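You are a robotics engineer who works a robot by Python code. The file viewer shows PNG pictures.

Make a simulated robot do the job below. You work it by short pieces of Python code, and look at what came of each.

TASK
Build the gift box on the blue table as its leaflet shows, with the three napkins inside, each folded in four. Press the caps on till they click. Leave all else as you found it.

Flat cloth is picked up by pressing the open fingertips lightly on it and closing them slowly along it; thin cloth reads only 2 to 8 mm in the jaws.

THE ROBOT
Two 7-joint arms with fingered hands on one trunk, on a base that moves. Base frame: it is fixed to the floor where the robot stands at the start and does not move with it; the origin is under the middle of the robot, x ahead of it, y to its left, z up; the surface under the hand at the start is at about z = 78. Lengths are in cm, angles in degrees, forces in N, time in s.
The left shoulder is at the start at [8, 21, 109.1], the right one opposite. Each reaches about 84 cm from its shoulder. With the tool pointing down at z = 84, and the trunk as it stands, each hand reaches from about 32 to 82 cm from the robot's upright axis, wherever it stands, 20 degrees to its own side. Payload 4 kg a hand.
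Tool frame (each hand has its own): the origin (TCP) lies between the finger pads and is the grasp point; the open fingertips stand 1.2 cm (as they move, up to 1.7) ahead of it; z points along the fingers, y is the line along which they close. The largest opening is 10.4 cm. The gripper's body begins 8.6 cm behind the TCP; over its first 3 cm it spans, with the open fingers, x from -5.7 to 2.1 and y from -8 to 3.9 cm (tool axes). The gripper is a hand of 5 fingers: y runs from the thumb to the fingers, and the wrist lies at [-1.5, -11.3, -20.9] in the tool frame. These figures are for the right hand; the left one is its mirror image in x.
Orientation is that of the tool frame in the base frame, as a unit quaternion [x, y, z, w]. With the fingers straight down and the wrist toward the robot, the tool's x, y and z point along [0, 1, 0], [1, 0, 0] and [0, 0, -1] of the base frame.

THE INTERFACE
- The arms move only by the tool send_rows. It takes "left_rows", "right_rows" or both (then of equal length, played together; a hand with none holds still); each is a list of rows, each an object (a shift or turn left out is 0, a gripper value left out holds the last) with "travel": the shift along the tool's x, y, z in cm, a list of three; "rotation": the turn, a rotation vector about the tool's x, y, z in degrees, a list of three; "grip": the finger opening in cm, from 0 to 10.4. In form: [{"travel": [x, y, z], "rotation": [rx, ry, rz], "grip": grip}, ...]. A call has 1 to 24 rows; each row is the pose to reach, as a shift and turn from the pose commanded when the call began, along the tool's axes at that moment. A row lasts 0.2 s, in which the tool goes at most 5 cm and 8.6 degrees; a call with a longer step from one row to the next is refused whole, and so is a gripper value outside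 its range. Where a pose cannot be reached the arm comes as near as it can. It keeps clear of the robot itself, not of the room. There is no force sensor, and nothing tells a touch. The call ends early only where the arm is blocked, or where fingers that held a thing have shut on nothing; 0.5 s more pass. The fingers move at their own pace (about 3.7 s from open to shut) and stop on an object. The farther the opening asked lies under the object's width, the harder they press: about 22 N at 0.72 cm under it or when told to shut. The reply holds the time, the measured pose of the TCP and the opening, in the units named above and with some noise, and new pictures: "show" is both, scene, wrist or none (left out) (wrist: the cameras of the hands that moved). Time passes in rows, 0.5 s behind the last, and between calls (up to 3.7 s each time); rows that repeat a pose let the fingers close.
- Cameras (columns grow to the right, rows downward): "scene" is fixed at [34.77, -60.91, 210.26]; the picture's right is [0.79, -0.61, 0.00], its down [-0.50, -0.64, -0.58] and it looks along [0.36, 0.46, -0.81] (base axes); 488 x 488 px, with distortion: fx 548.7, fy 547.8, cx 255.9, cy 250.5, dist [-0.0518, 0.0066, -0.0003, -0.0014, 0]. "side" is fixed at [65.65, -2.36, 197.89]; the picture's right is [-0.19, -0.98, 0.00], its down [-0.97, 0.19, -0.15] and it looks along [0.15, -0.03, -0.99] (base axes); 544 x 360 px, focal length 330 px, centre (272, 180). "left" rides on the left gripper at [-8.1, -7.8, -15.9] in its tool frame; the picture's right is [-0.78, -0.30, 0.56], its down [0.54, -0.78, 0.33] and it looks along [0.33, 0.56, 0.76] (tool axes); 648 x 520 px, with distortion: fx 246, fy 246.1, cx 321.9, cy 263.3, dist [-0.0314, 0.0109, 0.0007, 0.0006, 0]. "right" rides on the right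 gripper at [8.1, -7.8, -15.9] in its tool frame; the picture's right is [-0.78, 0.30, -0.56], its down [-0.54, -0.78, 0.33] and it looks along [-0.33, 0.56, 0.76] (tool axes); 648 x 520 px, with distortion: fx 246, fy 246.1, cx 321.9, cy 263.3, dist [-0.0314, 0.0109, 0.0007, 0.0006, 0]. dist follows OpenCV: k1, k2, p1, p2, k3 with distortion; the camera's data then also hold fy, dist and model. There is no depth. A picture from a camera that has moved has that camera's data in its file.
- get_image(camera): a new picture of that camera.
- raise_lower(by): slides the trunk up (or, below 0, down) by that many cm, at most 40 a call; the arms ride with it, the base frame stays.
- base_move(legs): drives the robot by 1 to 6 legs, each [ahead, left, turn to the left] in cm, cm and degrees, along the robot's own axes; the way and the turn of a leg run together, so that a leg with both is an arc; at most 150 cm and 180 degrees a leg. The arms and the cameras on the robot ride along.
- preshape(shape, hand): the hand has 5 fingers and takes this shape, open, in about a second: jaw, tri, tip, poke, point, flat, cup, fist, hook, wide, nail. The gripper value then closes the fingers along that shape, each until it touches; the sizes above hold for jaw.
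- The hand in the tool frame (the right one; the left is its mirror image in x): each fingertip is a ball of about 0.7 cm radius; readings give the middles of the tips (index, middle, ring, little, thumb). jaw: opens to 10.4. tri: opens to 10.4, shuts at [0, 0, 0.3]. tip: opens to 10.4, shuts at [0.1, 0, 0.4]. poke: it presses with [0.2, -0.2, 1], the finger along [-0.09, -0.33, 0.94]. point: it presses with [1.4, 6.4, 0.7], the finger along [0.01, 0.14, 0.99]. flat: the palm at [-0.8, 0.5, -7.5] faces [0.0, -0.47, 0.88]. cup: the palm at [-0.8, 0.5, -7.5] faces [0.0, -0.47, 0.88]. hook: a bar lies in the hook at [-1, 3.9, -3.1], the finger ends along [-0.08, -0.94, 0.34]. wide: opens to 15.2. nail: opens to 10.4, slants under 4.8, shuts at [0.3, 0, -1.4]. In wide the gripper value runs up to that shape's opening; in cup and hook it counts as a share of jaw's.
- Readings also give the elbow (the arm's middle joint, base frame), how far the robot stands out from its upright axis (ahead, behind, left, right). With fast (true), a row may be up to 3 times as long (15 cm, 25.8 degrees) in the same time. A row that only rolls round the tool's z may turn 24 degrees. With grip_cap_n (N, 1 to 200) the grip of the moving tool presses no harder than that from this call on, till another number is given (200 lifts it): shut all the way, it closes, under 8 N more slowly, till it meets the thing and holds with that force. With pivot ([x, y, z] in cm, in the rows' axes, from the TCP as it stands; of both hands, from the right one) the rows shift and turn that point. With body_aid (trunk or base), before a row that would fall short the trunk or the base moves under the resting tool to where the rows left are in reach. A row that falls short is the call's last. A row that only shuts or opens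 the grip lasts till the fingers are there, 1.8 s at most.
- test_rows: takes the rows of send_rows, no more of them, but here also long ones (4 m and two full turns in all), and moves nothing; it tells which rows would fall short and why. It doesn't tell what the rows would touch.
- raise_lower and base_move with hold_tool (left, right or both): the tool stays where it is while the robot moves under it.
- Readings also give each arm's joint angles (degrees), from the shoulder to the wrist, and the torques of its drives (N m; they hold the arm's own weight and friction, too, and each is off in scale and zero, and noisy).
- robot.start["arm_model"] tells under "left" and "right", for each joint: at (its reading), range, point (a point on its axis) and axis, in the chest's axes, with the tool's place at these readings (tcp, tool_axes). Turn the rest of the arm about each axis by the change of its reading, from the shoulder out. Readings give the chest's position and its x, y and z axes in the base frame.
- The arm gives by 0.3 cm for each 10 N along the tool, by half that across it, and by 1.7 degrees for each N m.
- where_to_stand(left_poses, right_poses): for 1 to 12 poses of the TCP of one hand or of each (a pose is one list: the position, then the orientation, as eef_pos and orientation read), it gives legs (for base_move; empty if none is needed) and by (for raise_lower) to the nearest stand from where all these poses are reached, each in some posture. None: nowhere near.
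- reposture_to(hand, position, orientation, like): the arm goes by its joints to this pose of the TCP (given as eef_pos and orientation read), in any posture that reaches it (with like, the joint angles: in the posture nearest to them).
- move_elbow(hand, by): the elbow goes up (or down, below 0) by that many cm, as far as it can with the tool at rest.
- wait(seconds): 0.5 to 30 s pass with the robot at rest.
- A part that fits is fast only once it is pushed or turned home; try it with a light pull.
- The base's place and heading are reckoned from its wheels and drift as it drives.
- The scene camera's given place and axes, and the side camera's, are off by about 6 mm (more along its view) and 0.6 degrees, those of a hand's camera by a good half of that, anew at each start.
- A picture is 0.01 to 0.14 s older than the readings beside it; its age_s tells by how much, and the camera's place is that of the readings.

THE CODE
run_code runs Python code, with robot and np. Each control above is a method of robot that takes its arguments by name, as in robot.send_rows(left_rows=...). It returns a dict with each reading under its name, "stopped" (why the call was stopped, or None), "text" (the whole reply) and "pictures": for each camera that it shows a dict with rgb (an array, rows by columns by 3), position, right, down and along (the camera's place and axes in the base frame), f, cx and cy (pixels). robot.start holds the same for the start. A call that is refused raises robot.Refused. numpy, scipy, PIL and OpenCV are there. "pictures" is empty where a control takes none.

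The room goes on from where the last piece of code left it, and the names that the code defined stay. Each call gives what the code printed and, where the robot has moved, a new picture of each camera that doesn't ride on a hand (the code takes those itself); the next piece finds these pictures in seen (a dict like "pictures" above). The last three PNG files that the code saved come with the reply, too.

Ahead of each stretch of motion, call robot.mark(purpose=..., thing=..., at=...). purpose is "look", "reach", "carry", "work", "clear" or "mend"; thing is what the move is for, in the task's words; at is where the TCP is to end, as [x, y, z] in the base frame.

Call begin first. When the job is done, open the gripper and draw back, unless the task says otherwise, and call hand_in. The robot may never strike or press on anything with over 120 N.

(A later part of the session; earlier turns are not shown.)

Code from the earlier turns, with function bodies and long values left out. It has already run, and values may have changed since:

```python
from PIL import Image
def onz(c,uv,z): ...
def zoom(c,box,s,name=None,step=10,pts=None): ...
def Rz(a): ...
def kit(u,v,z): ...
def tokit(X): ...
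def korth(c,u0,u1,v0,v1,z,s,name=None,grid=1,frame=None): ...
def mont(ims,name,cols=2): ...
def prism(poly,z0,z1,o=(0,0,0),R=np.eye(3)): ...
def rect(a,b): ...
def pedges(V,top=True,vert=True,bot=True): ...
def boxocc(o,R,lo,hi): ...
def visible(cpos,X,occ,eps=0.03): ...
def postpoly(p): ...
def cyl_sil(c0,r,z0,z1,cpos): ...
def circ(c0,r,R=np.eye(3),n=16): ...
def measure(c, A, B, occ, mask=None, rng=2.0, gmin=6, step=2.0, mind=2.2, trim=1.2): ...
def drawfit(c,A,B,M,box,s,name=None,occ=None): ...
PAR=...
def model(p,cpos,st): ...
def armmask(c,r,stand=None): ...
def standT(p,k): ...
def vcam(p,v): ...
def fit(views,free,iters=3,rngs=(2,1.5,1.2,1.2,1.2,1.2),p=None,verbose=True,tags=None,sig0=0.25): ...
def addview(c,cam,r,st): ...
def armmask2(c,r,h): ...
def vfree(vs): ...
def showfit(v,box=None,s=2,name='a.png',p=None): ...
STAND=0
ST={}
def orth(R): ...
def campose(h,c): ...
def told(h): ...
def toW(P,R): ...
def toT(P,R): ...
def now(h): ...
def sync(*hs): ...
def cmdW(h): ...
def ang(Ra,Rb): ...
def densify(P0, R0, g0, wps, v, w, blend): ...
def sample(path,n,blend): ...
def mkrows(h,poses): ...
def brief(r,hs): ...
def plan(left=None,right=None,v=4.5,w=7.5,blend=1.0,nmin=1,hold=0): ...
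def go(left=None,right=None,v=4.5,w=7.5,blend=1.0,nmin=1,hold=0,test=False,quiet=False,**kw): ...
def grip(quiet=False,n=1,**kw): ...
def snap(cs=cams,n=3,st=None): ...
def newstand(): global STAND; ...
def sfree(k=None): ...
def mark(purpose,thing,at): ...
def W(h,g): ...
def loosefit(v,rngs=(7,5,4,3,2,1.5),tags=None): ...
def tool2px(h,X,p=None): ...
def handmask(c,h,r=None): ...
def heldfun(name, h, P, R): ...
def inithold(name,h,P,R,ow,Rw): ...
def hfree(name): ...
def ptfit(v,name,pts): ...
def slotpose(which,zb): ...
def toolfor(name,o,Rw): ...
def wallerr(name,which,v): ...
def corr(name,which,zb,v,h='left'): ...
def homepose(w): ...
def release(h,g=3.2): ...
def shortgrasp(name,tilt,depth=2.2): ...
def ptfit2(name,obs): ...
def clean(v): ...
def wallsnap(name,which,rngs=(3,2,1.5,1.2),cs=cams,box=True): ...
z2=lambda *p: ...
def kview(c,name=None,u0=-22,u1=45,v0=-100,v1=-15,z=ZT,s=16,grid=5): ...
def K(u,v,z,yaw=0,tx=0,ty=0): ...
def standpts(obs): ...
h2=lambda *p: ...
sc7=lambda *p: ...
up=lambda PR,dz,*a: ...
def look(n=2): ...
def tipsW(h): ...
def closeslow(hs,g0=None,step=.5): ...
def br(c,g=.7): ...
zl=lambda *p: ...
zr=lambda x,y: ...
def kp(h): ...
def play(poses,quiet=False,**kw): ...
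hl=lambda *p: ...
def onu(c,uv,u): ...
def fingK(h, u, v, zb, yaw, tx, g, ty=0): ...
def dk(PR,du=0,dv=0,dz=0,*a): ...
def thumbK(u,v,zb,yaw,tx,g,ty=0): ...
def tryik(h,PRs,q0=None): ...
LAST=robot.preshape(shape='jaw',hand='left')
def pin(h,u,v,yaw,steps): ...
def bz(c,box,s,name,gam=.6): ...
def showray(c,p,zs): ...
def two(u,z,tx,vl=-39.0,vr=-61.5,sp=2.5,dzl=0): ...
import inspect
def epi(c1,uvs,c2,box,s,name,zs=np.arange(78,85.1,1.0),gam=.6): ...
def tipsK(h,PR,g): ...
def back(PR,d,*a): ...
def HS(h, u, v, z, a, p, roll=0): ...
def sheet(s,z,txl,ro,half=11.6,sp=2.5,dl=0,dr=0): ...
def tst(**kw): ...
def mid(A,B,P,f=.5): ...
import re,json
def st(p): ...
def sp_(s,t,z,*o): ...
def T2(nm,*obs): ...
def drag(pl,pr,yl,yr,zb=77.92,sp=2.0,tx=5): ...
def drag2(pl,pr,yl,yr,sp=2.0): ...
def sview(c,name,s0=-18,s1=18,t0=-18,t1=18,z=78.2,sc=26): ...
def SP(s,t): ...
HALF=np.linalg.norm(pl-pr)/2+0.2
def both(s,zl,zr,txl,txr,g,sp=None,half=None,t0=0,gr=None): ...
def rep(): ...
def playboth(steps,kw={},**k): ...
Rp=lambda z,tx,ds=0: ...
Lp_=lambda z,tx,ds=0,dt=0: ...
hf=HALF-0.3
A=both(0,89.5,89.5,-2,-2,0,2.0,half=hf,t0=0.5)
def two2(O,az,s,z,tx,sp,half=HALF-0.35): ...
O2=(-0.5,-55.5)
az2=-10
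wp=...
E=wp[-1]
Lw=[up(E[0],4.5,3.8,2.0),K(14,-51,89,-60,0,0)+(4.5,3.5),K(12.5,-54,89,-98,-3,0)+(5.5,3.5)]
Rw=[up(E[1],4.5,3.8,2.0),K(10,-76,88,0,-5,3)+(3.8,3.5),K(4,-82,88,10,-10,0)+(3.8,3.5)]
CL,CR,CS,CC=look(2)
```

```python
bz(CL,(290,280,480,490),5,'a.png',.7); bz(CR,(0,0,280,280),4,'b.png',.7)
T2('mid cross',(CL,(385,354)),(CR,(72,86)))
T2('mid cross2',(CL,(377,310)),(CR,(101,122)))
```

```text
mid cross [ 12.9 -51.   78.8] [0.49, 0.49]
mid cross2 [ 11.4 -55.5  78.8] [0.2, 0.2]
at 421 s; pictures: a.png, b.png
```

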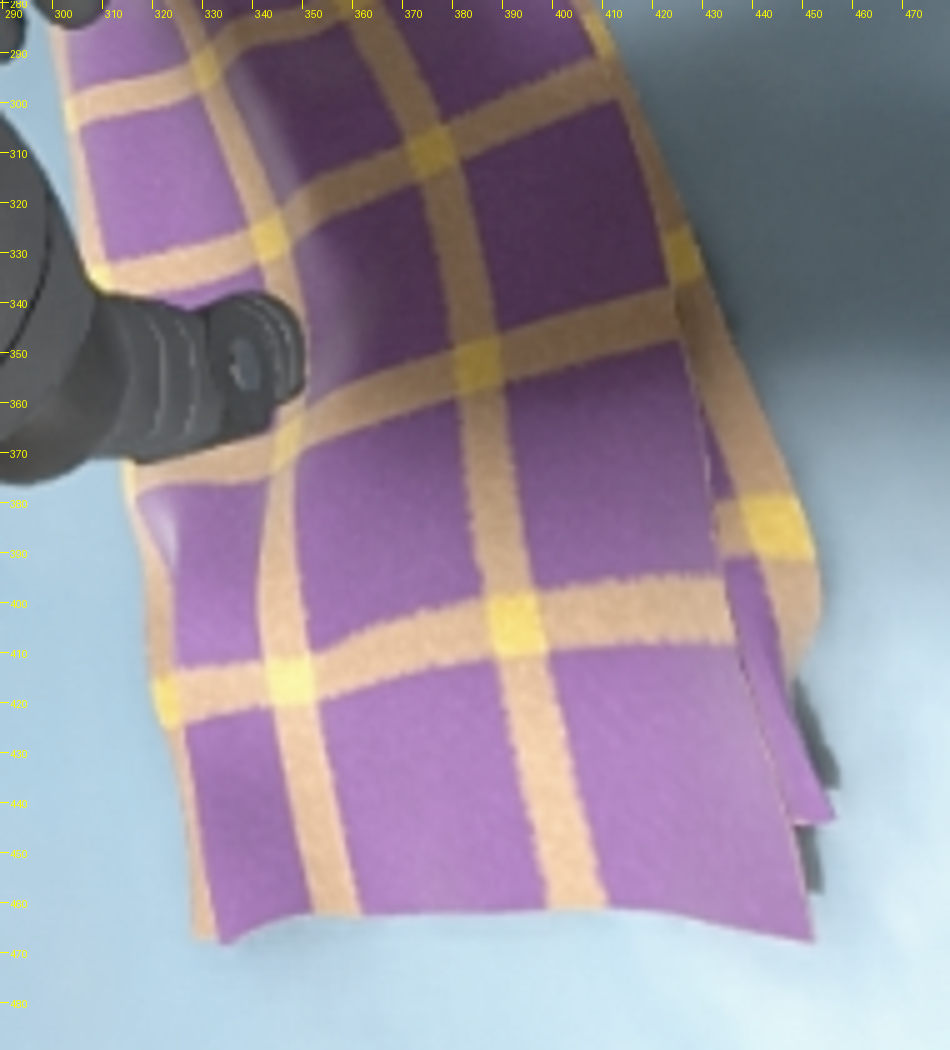

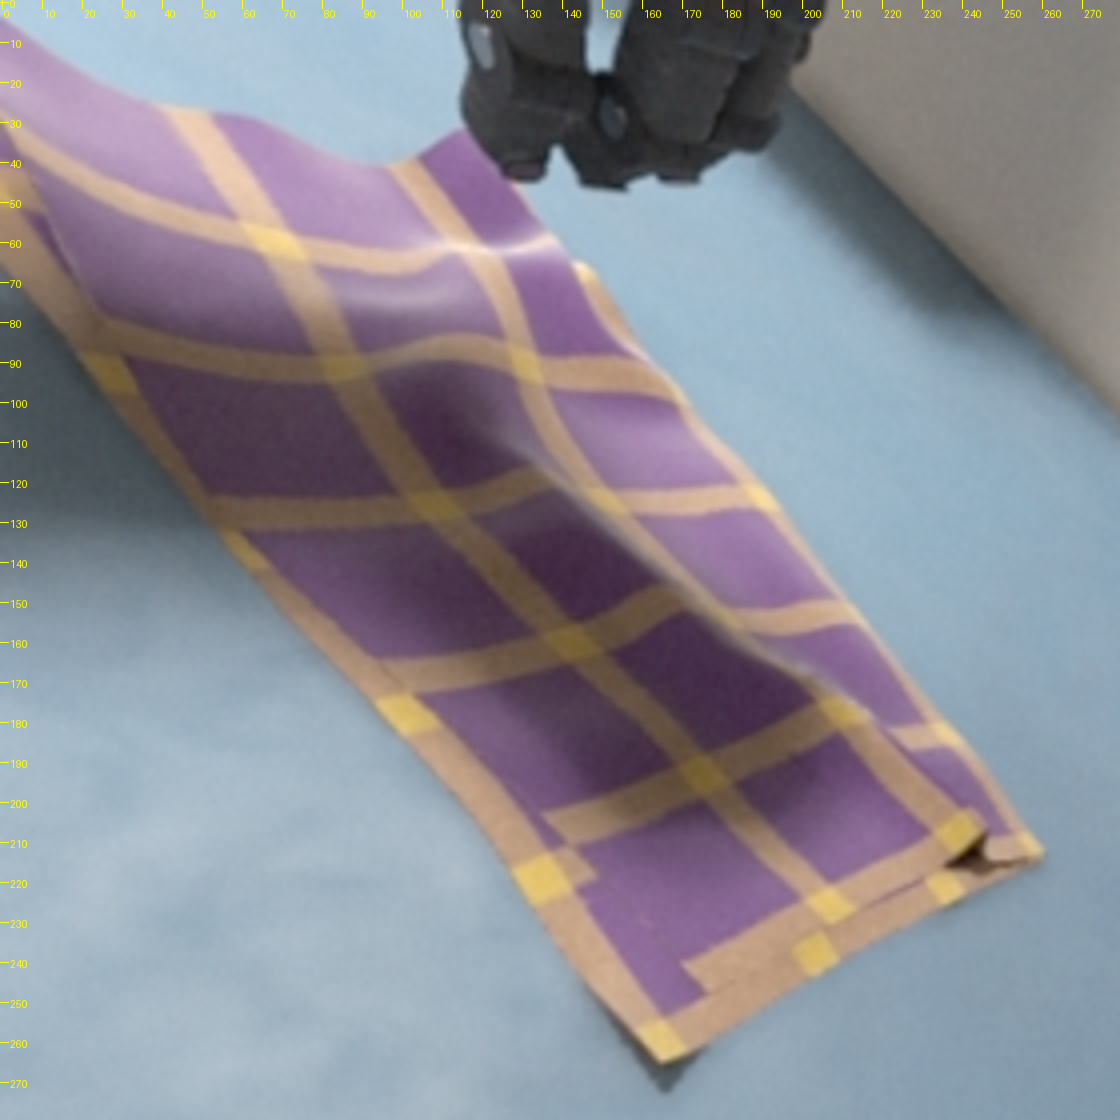

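```python
C3=(13.3,-56.9); Y3=-105.5
PR=K(*C3,78.78,Y3,-1.1,0)
mark('reach','purple napkin, middle of the strip',PR[0])
go(left=[up(PR,2.5,6.8,3.0),PR+(6.8,0.9)]); rep()
CL,CR,CS,CC=look(2)
mont([zoom(CL,(230,130,560,500),2.7),zoom(CR,(0,0,280,280),3.5)],'a.png',2)
```

```text
t=423.1 stopped=None
 left: uvz=[ 13.28 -56.84  79.01] err=[-0.02  0.06  0.23] open=6.96 q=[9, 76, -73, 36, 106, -82, -83]
left [[-0.58, 4.0, 0.38], [1.17, 4.06, 0.43], [-0.08, -4.32, 0.31]] [78.69 78.64 78.64]
right [[0.61, 2.65, 0.44], [-1.05, 2.68, 0.36], [-0.02, -2.76, 0.31]] [87.94 88.03 87.14]
at 423 s; pictures: scene, side, a.png
```

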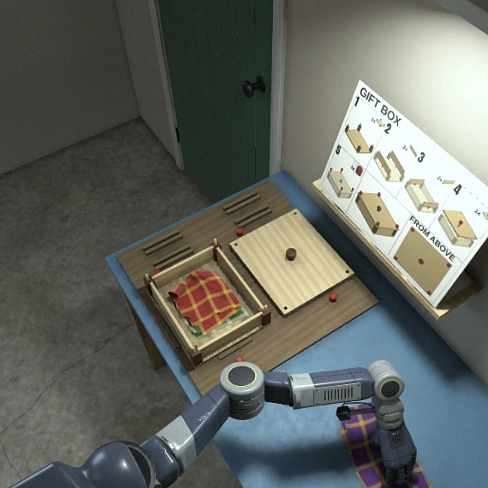

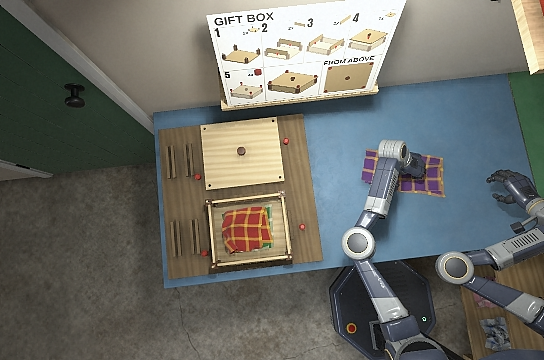

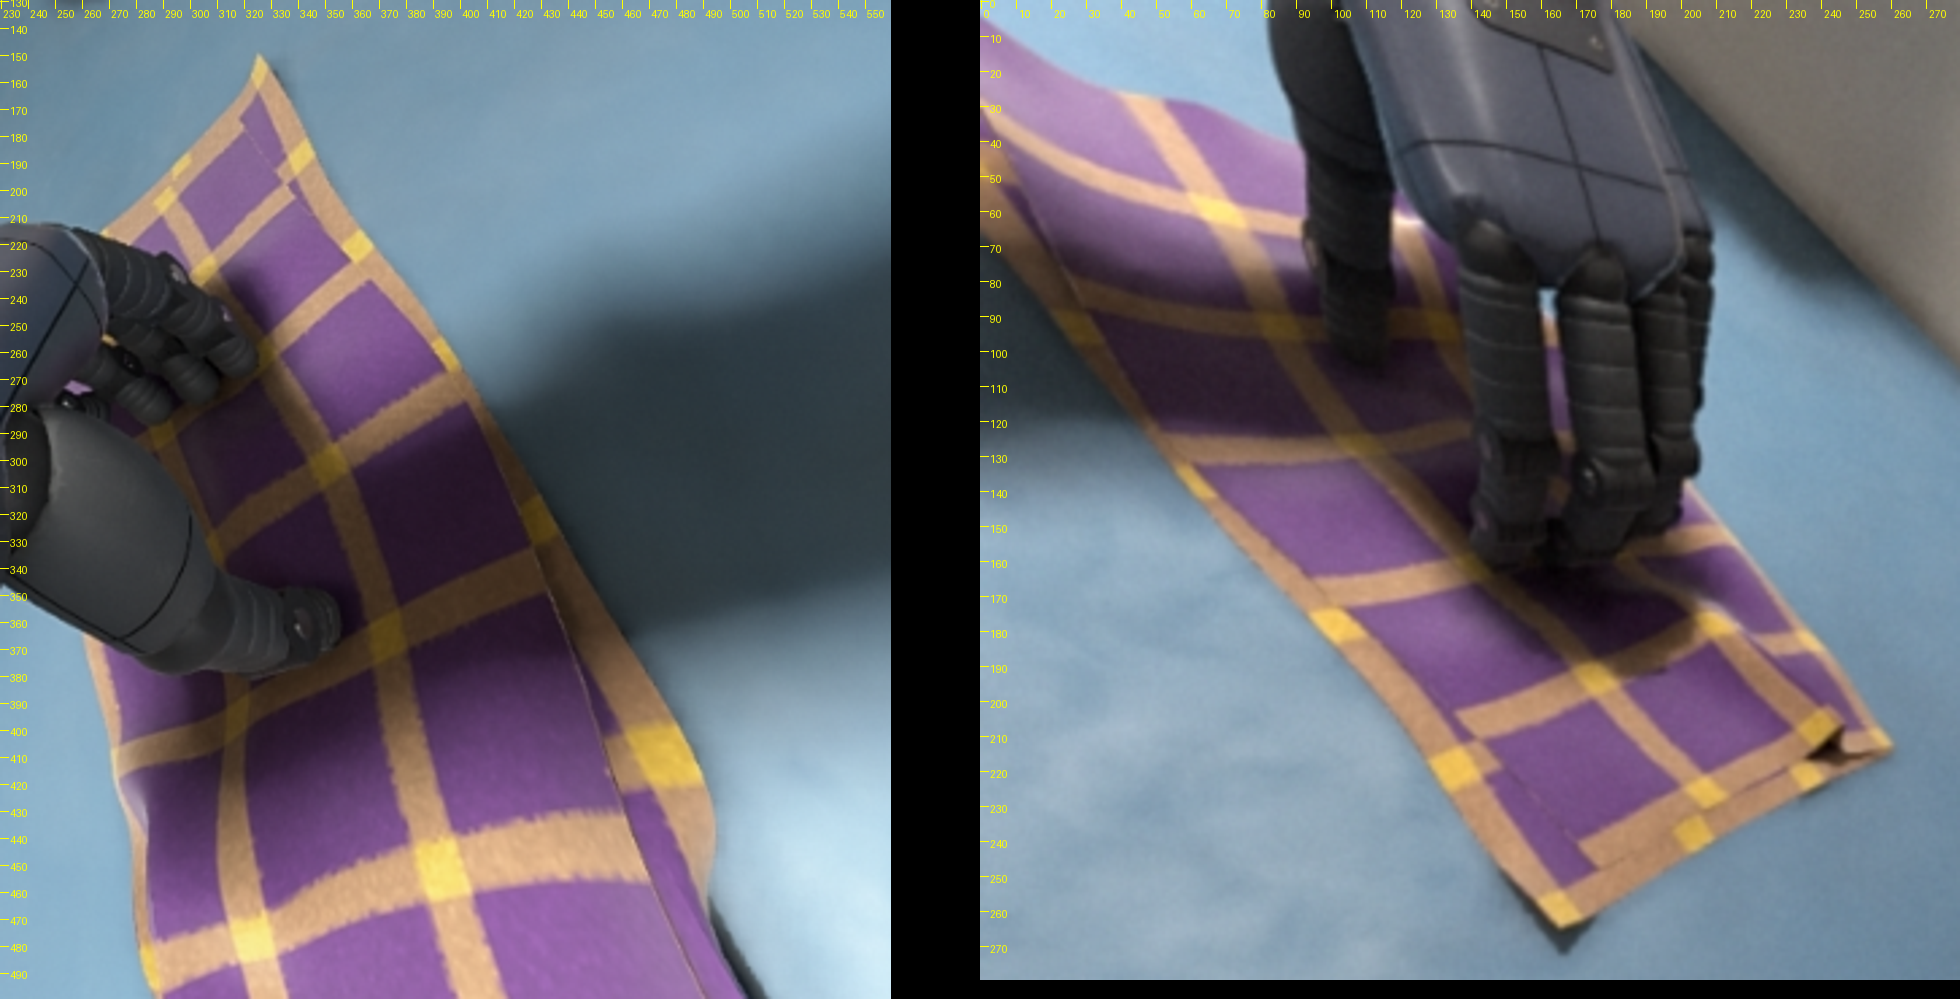

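```python
mark('work','purple napkin, second fold',PR[0])
r=play({'left':pin('left',*C3,Y3,[(78.74,-1.1,g) for g in (6.45,6.1,5.75,5.4,5.05,4.7,4.35,4.0)])},grip_cap_n=6); rep()
CL,CR,CS,CC=look(2)
mont([zoom(CL,(230,130,560,500),2.7),zoom(CR,(0,0,280,280),3.5)],'a.png',2)
```

```text
t=425.4 stopped=None
 left: uvz=[ 13.36 -56.75  78.98] err=[0.06 0.15 0.24] open=3.63 q=[9, 76, -73, 36, 106, -82, -84]
left [[-0.64, 2.4, 0.21], [1.06, 2.36, 0.34], [0.0, -2.36, 0.2]] [78.8  78.67 78.74]
right [[0.61, 2.65, 0.44], [-1.05, 2.68, 0.36], [-0.02, -2.76, 0.31]] [87.94 88.02 87.14]
at 425 s; pictures: scene, side, a.png
```

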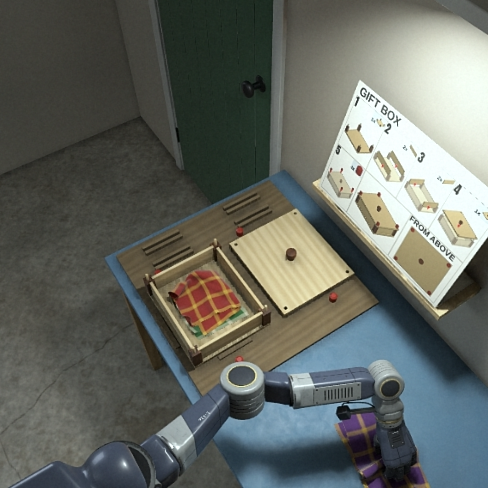

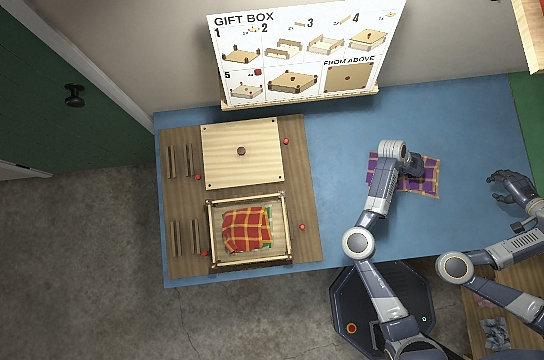

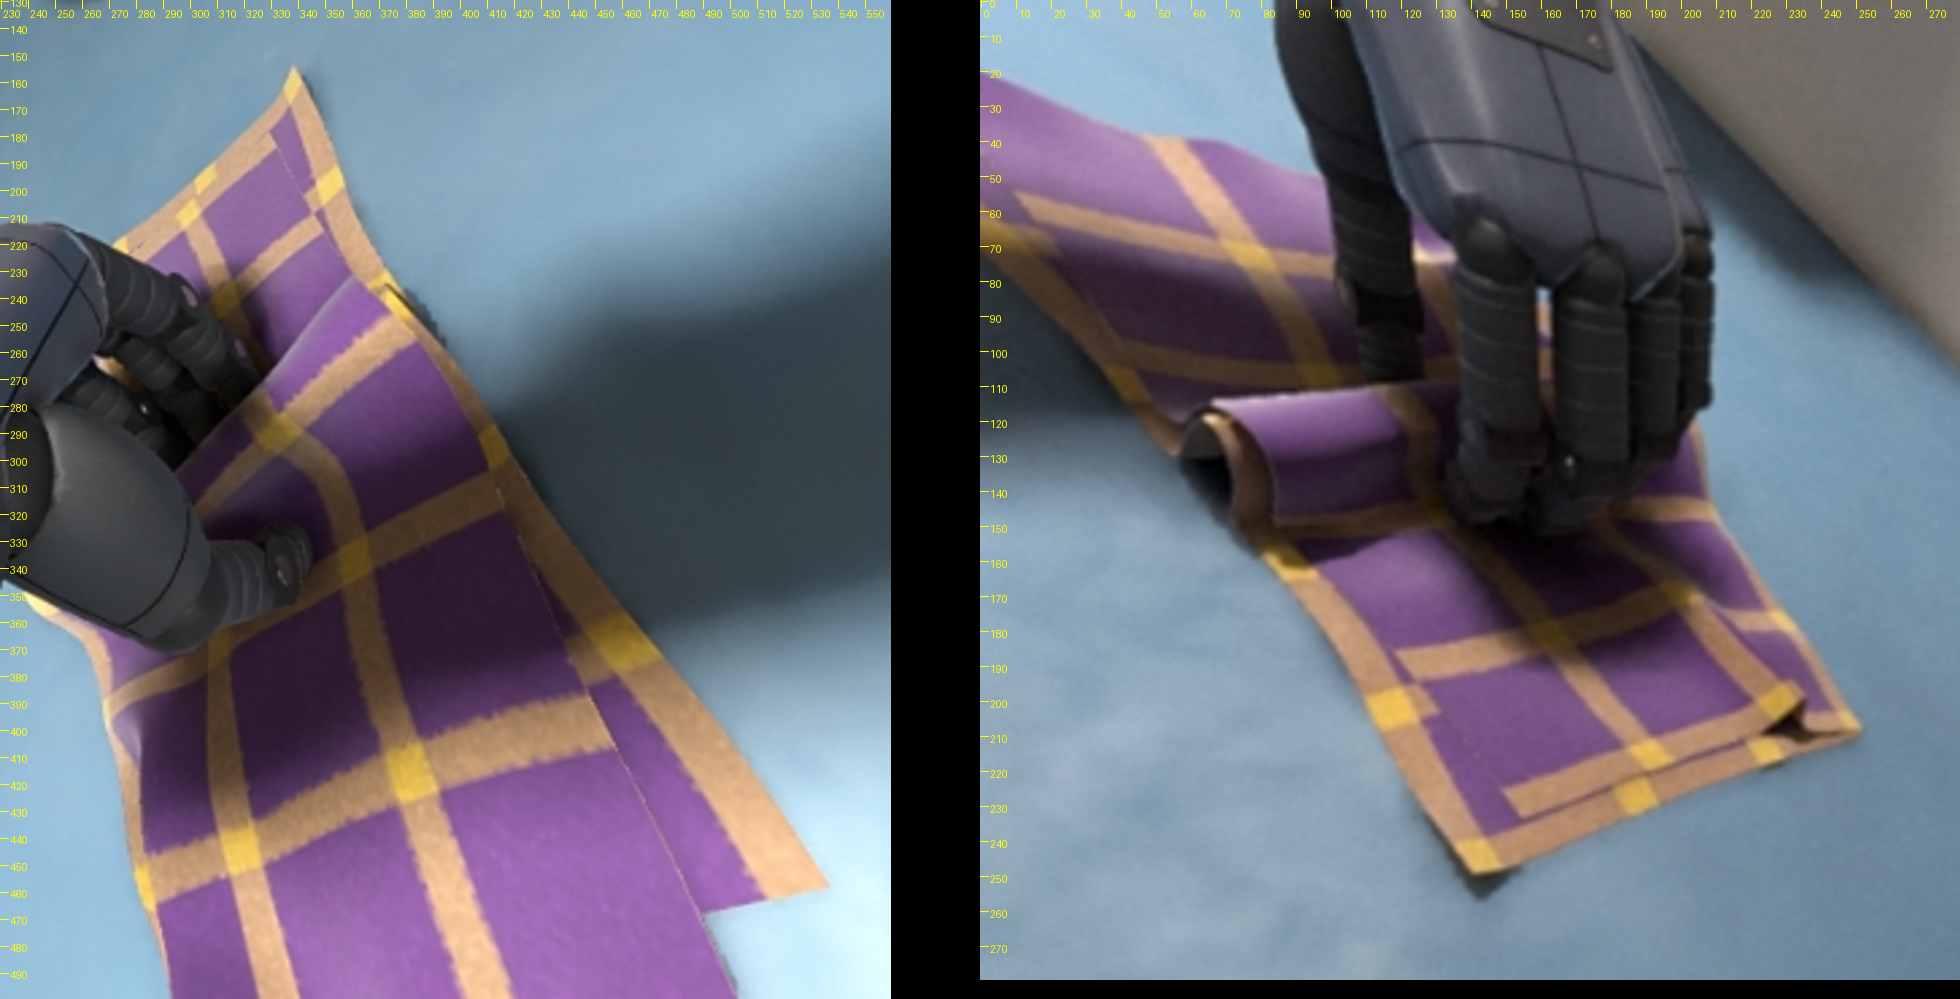

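```python
r=play({'left':pin('left',*C3,Y3,[(78.74,-1.3,g) for g in (3.3,2.9,2.5,2.1)])},grip_cap_n=6,quiet=True); rep()
r=play({'left':pin('left',*C3,Y3,[(79.2,-1.5,1.8),(79.35,-1.5,1.2),(79.35,-1.5,0.6),(79.35,-1.5,0),(79.35,-1.5,0)])},grip_cap_n=20); rep()
go(left=[K(C3[0]-.5,C3[1]+.5,84,Y3,-1.5,0)+(0,1.2)])
CL,CR,CS,CC=look(2)
mont([zoom(CL,(230,130,560,500),2.7),zoom(CR,(0,0,280,280),3.5)],'a.png',2)
```

```text
left [[-0.68, 1.62, 0.39], [1.11, 1.57, 0.28], [-0.09, -1.28, 0.12]] [78.56 78.67 78.76]
right [[0.61, 2.65, 0.44], [-1.05, 2.68, 0.36], [-0.02, -2.76, 0.31]] [87.92 88.01 87.12]
t=428.8 stopped=None
 left: uvz=[ 13.32 -56.79  79.18] err=[ 0.02  0.11 -0.17] open=0.41 q=[9, 76, -73, 36, 106, -83, -84]
left [[-0.68, 0.95, 0.46], [0.99, 0.74, 0.4], [-0.31, -0.49, 0.11]] [78.75 78.8  79.06]
right [[0.61, 2.65, 0.44], [-1.05, 2.68, 0.36], [-0.02, -2.76, 0.31]] [87.92 88.01 87.12]
t=430.2 stopped=None
 left: uvz=[ 12.81 -56.19  83.87] err=[ 0.01  0.21 -0.13] open=0.18 q=[12, 79, -71, 42, 106, -86, -78]
at 430 s; pictures: scene, side, a.png
```

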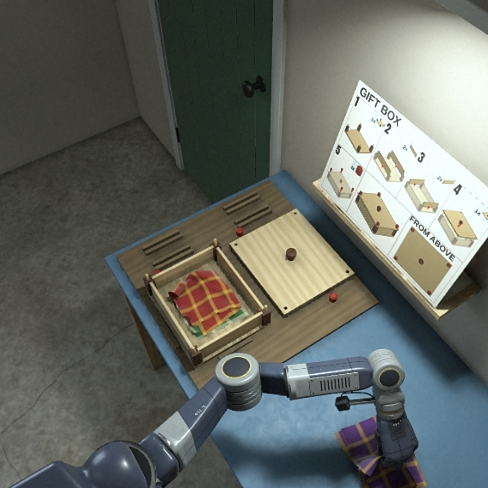

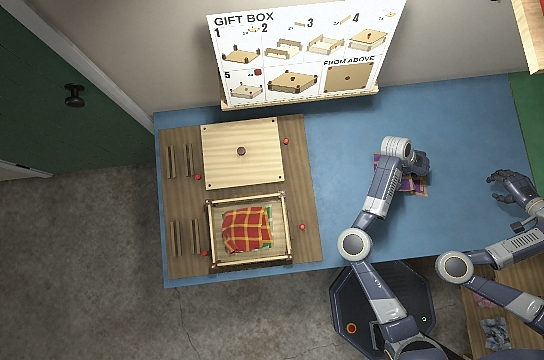

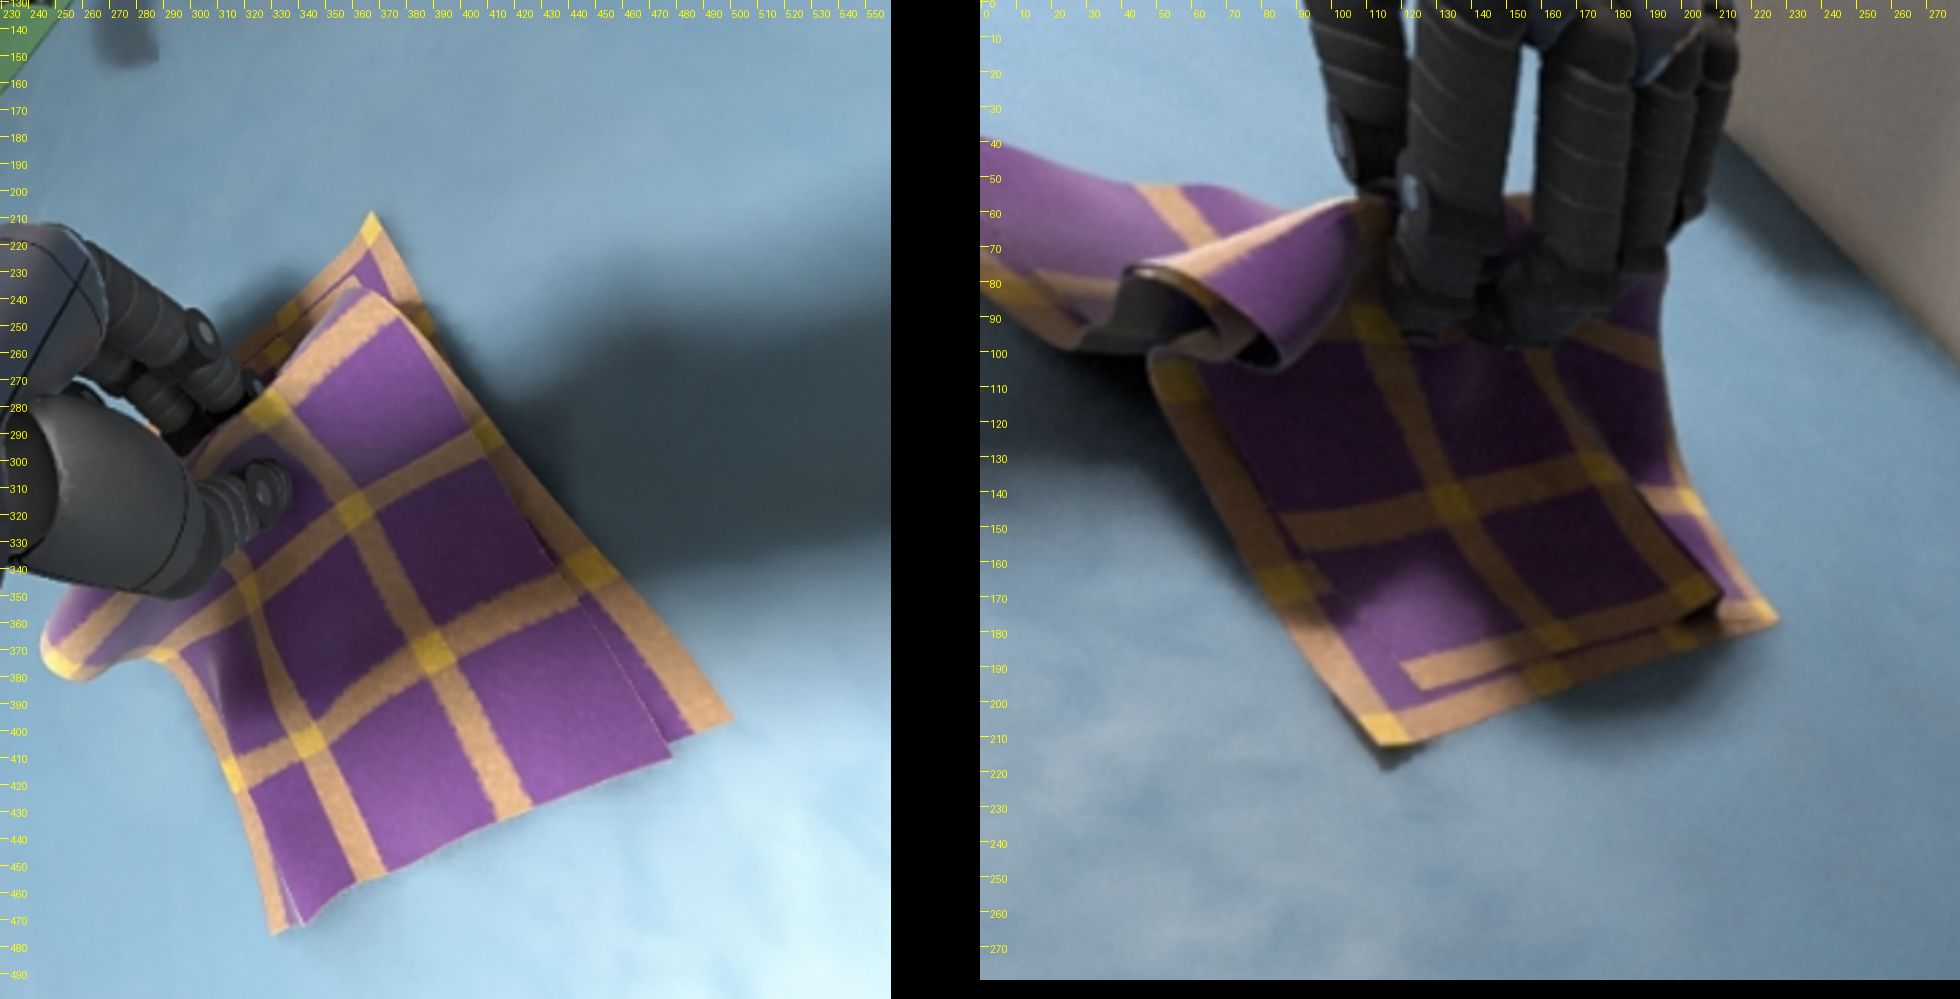

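```python
Lw=[K(11,-54,93,-103,-3,0)+(0,1.8),K(5,-46,102,-97,-8,0)+(0,2.5),K(-1,-38,105,-90,-10,0)+(0,2.5)]
Rw=[K(4,-82,91,8,-10,0)+(3.8,2),K(3,-82,94,4,-10,0)+(3.8,2),K(2,-82,96,0,-10,0)+(3.8,2)]
tst(left=Lw,right=Rw)
mark('carry','purple napkin into the box',kit(0,-7,85))
go(left=Lw,right=Rw)
CL,CR,CS,CC=look(2)
mont([Image.fromarray(CL['rgb']),Image.fromarray(CR['rgb'])],'a.png',2)
mont([zoom(CS,(300,150,440,270),6),zoom(CC,(220,330,360,460),5.5)],'b.png',2)
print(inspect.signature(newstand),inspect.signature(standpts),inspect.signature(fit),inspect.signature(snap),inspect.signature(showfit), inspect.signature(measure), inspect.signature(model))
print(PAR); print(ST)
```

```text
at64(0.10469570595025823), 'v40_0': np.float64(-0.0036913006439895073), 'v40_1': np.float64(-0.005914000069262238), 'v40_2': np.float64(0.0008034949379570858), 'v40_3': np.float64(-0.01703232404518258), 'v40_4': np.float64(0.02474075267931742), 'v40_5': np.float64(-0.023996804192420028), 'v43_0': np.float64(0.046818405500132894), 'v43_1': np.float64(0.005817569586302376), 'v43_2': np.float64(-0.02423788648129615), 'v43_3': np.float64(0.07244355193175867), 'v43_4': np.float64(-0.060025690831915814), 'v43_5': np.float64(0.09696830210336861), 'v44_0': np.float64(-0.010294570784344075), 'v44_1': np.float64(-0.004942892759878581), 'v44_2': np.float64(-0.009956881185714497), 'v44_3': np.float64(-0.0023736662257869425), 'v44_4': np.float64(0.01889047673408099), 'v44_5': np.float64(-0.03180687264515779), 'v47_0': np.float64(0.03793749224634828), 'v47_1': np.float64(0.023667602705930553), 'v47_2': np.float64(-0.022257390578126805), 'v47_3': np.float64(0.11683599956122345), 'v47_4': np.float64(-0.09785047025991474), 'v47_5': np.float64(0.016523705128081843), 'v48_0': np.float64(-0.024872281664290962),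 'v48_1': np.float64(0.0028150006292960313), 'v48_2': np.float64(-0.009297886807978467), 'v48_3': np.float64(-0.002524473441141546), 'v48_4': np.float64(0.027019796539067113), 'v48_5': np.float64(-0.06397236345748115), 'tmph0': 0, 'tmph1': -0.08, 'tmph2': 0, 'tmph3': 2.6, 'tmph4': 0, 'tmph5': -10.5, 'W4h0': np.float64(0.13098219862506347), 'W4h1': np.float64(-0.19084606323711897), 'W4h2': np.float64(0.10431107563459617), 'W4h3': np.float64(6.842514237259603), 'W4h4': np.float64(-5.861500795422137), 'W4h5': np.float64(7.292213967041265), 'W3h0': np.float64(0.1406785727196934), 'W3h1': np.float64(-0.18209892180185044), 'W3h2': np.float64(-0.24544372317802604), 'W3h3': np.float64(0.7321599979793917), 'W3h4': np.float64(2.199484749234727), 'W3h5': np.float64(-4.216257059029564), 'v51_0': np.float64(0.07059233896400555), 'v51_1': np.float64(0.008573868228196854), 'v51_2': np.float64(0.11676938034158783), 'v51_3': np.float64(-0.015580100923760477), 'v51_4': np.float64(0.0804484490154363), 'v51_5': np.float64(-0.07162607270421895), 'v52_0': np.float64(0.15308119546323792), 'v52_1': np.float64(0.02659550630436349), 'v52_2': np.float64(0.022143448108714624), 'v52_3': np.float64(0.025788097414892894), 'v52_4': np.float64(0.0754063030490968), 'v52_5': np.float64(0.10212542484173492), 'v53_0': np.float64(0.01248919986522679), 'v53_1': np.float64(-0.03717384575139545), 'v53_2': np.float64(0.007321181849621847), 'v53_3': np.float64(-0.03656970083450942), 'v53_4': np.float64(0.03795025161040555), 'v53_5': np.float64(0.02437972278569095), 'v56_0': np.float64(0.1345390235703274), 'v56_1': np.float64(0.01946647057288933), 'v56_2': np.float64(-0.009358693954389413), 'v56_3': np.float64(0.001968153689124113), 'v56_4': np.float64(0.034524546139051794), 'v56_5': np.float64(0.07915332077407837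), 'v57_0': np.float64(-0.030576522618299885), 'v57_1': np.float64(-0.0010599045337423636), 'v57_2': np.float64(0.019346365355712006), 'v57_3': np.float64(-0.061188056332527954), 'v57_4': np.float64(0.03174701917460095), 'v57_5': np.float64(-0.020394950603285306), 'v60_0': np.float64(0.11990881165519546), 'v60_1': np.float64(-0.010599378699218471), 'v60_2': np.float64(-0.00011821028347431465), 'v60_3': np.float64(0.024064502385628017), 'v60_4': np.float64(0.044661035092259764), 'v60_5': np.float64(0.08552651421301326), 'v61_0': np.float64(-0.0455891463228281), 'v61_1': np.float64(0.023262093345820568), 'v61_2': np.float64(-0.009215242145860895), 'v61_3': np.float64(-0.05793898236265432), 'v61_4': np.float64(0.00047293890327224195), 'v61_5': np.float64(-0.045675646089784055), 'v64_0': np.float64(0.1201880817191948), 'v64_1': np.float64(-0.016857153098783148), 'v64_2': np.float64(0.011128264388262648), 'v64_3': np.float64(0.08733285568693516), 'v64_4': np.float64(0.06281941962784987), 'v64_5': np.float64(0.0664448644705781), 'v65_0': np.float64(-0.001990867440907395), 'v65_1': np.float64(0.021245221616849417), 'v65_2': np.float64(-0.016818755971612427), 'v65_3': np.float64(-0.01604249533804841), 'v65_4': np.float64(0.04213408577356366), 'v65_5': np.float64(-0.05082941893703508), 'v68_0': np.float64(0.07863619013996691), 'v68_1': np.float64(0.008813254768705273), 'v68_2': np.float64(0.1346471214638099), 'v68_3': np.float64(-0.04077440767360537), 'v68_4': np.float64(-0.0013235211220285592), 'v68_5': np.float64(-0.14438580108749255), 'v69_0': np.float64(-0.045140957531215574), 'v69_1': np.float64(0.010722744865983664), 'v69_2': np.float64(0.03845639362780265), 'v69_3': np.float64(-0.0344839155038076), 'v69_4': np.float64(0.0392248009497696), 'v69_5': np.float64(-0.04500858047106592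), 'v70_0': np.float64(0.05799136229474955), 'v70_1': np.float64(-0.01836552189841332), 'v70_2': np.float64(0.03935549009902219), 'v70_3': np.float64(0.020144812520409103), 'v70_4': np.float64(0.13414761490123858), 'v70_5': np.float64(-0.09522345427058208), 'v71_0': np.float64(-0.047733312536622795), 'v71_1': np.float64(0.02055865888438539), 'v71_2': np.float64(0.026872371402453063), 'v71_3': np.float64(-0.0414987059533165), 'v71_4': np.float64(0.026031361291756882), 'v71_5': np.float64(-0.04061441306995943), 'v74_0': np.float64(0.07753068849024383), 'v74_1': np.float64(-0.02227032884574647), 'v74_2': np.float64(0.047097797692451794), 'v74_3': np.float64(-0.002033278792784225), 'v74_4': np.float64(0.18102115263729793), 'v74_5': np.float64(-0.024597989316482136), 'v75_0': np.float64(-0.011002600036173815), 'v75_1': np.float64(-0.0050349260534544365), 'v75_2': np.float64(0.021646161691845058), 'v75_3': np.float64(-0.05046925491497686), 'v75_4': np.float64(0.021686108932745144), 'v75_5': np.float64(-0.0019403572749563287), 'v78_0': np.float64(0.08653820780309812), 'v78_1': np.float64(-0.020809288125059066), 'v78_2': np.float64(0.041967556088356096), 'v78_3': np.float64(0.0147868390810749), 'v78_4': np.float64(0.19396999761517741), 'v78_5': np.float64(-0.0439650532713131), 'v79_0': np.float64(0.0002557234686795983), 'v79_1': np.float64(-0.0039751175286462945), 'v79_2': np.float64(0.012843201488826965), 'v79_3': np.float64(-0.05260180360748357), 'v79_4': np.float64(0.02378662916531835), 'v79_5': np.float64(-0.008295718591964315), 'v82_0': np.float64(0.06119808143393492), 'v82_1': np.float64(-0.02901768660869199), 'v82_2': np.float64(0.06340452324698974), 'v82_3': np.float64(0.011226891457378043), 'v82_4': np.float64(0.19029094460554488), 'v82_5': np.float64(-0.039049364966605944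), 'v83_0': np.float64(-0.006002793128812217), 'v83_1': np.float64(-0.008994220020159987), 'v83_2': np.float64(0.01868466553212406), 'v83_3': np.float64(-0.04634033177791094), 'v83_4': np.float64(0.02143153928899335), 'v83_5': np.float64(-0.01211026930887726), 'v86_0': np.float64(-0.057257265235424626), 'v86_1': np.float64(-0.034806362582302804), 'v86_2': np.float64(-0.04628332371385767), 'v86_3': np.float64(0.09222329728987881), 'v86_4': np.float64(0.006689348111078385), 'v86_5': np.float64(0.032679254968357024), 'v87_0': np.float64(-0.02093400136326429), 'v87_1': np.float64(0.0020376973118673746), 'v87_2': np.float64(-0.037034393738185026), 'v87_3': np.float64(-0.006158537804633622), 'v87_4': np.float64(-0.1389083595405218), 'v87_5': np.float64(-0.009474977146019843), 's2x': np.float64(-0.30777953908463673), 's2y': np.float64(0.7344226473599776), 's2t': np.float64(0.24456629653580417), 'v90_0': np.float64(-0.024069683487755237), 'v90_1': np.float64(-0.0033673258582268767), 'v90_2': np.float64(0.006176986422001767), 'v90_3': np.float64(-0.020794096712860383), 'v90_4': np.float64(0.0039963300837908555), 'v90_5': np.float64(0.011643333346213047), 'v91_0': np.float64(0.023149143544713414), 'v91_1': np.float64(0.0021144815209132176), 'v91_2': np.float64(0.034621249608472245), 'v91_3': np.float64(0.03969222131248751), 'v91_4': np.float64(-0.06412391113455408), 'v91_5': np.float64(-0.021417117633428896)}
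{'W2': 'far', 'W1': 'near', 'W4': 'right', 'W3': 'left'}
at 435 s; pictures: scene, side, a.png, b.png
```

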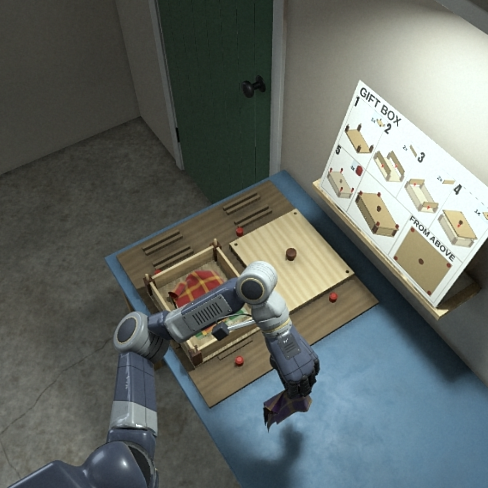

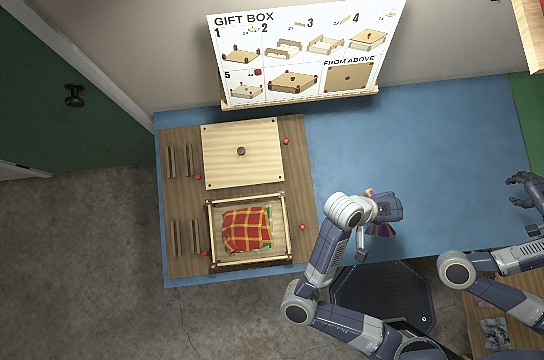

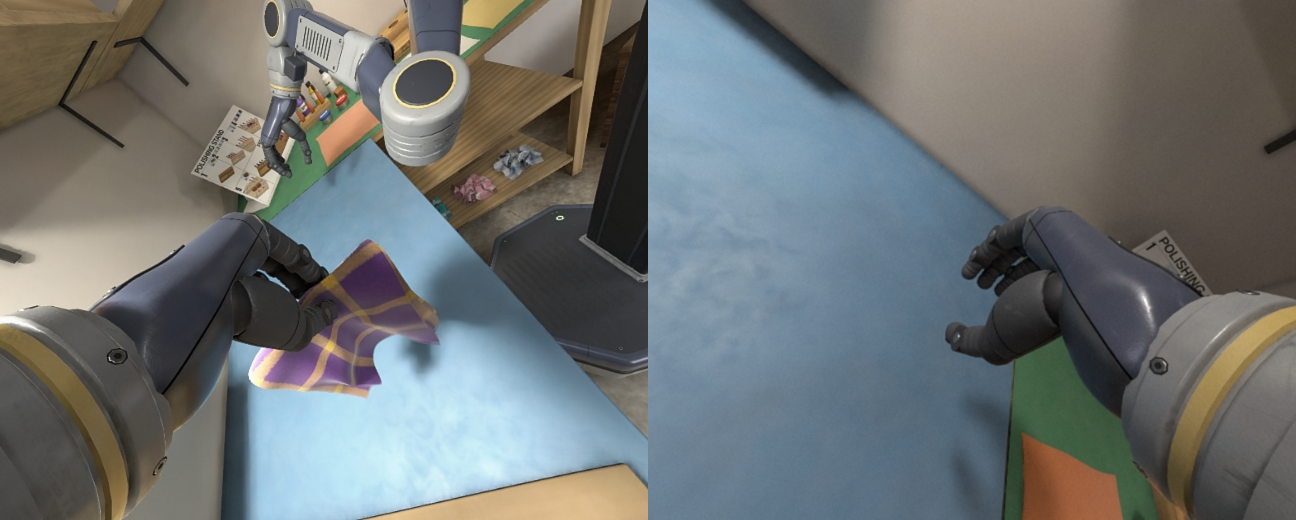

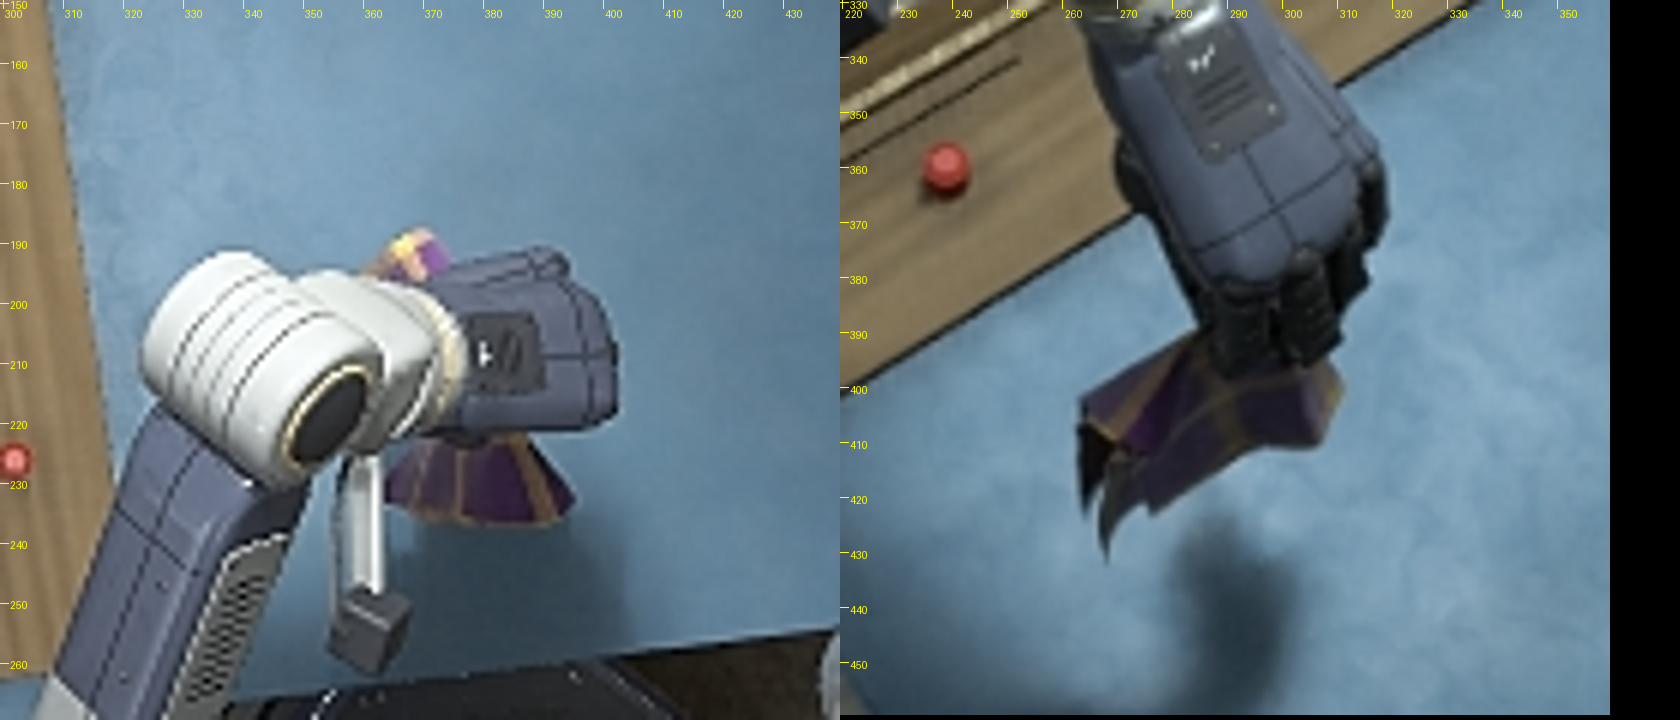

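```python
print({k:round(float(v),3) for k,v in PAR.items() if not re.match(r'v\d+_',k)})
xyh=LAST['robot x, y, heading']; print(xyh)
P,R=toW(np.array([xyh[0],xyh[1],0.]),Rz(xyh[2])); print(tokit(P),np.degrees(np.arctan2(R[1,0],R[0,0])))
print(tokit(onz(CC,(268,432),91)),T2('tail',(CL,(438,344)),(CC,(268,431))))
```

```text
{'bx': 68.826, 'by': 4.653, 'bt': -4.862, 'a': 11.474, 'b': 13.471, 'pw': 2.358, 'sw': 0.923, 'sd': 0.583, 'so': 0.0, 'zf': 80.538, 'zp': 86.495, 'pa': 10.493, 'pb': 12.486, 'pr': 0.407, 'zb': 79.276, 'zt': 78.008, 'lx': 96.248, 'ly': 2.548, 'lt': -4.673, 'la': 11.945, 'lb': 13.919, 'zl': 81.737, 'hr': 0.451, 'wt': 0.783, 'wh': 5.916, 'wL': 23.023, 'wS': 18.97, 'W1x': 70.974, 'W1y': 30.701, 'W1t': -4.719, 'W2x': 70.455, 'W2y': 24.193, 'W2t': -4.641, 'W3x': 98.315, 'W3y': 28.54, 'W3t': -4.742, 'W4x': 97.814, 'W4y': 22.009, 'W4t': -4.732, 'W1r': 0.207, 'W2r': -0.165, 'W3r': 1.422, 'W4r': 0.566, 'kx': 82.545, 'ky': 6.67, 'kt': -4.676, 'ka': 26.949, 'kb': 26.95, 'tx': 55.11, 'ty': 37.949, 'tt': -4.715, 'td': 64.2, 'cNLx': 64.04, 'cNLy': 21.707, 'cFLx': 90.959, 'cFLy': 19.657, 'cNRx': 66.25, 'cNRy': -13.154, 'cFRx': 97.556, 'cFRy': -13.943, 'cr': 1.029, 'ch': 2.1, 'left0': 0.04, 'left1': 0.136, 'left2': -0.162, 'left3': -0.307, 'left4': -0.197, 'left5': 0.214, 'right0': -0.07, 'right1': 0.631, 'right2': -0.204, 'right3': -0.265, 'right4': 0.399, 'right5': 0.081, 'side0': -0.249, 'side1': 0.026, 'side2': 0.934, 'side3': 0.402, 'side4': 0.193, 'side5': 0.222, 'scene0': -0.067, 'scene1': -0.107, 'scene2': 0.337, 'scene3': -0.511, 'scene4': -0.076, 'scene5': 0.008, 's1x': -0.357, 's1y': 0.082, 's1t': 0.108, 'W2h0': 0.099, 'W2h1': -0.097, 'W2h2': -0.18, 'W2h3': 2.222, 'W2h4': 0.623, 'W2h5': -10.302, 'W1h0': 0.34, 'W1h1': -0.069, 'W1h2': -0.017, 'W1h3': 3.005,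 'W1h4': 0.722, 'W1h5': -11.782, 'tmph0': 0.0, 'tmph1': -0.08, 'tmph2': 0.0, 'tmph3': 2.6, 'tmph4': 0.0, 'tmph5': -10.5, 'W4h0': 0.131, 'W4h1': -0.191, 'W4h2': 0.104, 'W4h3': 6.843, 'W4h4': -5.862, 'W4h5': 7.292, 'W3h0': 0.141, 'W3h1': -0.182, 'W3h2': -0.245, 'W3h3': 0.732, 'W3h4': 2.199, 'W3h5': -4.216, 's2x': -0.308, 's2y': 0.734, 's2t': 0.245}
[19.21, -50.87, -5.0]
[-45.05 -58.9    0.  ] -4.755433703464196
tail [ -5.2 -38.   85.1] [0.57, 0.57]
[ -6.96 -39.53  91.  ] [ -5.19 -37.98  85.12]
at 435 s; pictures: none, as the robot has not moved
```

```python
r=robot.base_move(legs=[[3,56,0]]); LAST=r; print(r['stopped'],r['robot x, y, heading'])
newstand(); sync('left','right')
V=snap()
print(STAND,kp('left'),kp('right'),{k:PAR[k] for k in PAR if k.startswith('s3')})
showfit(V[0],None,2,'a.png'); showfit(V[1],None,2,'b.png')
```

```text
None [27.23, 5.76, -5.2]
Traceback (most recent call last):
  File "code204", line 3, in <module>
    V=snap()
  File "code17", line 12, in handmask
    tips=np.array(r[h+'_fingertips']); uv=tool2px(h,tips); uv2=tool2px(h,tips+np.array([[0,.6,-2.5]]*4+[[0,-1.6,-2.5]]))
                                          ~~~~~~~^^^^^^^^
  File "code17", line 4, in tool2px
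    c=dict(S0[h]); c['position']=MOUNT[h][0]; c['right'],c['down'],c['along']=orth(MOUNT[h][1])
           ~~^^^
TypeError: 'float' object is not subscriptable
at 440 s; pictures: scene, side
```

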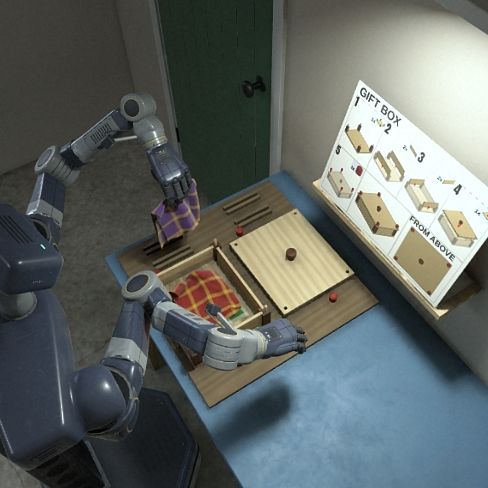

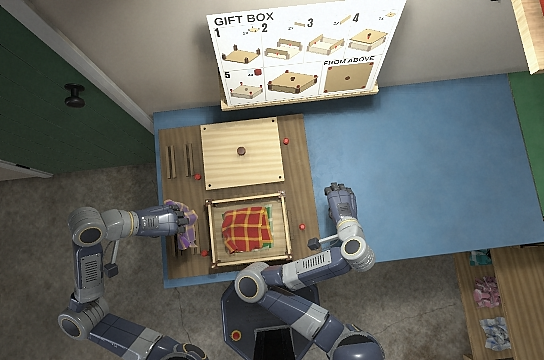

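```python
import types,dis
mine=set('A D E Q T0 T2 T L0 R0 L1 R1 P2 P3 P R C2 C3 O2 mid back st rep both drag hf ok pts pl pr s f wp Rp Lp HS SP AZ OS tst epi sheet sview X e a b S0 Lw Rw Lm PR r P_ Y3 f0 f1 V loc h k nm uv z o O ro u v tx ty yaw io re json dS eS HALF az2 xyh CS4 Rot_ tipsK two2'.split())
def globs(co):
    out={i.argval for i in dis.get_instructions(co) if i.opname=='LOAD_GLOBAL'}
    for c in co.co_consts:
        if isinstance(c,types.CodeType): out|=globs(c)
    return out
for n_,f_ in list(globals().items()):
    if isinstance(f_,types.FunctionType) and re.match(r'code\d+',f_.__code__.co_filename) and int(f_.__code__.co_filename[4:])<138:
        g_=globs(f_.__code__)&mine
        if g_: print(n_,f_.__code__.co_filename,g_)
print(robot.start['pictures'].keys(), robot.start['pictures']['left'].keys())
```

```text
res code7 {'S0'}
tool2px code17 {'S0'}
dict_keys(['scene', 'right', 'left', 'side']) dict_keys(['position', 'right', 'down', 'along', 'f', 'cx', 'cy', 'fy', 'dist', 'model', 'age_s', 'rgb'])
at 440 s; pictures: none, as the robot has not moved
```

```python
S0=robot.start['pictures']
V=snap()
print(STAND,kp('left'),kp('right'),{k:PAR[k] for k in PAR if k.startswith('s3')})
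showfit(V[0],None,2,'a.png'); showfit(V[1],None,2,'b.png')
```

```text
3 [  2.33  18.97 104.89] [  5.13 -25.17  95.87] {'s3x': np.float64(-0.30777953908463673), 's3y': np.float64(0.7344226473599776), 's3t': np.float64(0.24456629653580417)}
at 442 s; pictures: a.png, b.png
```

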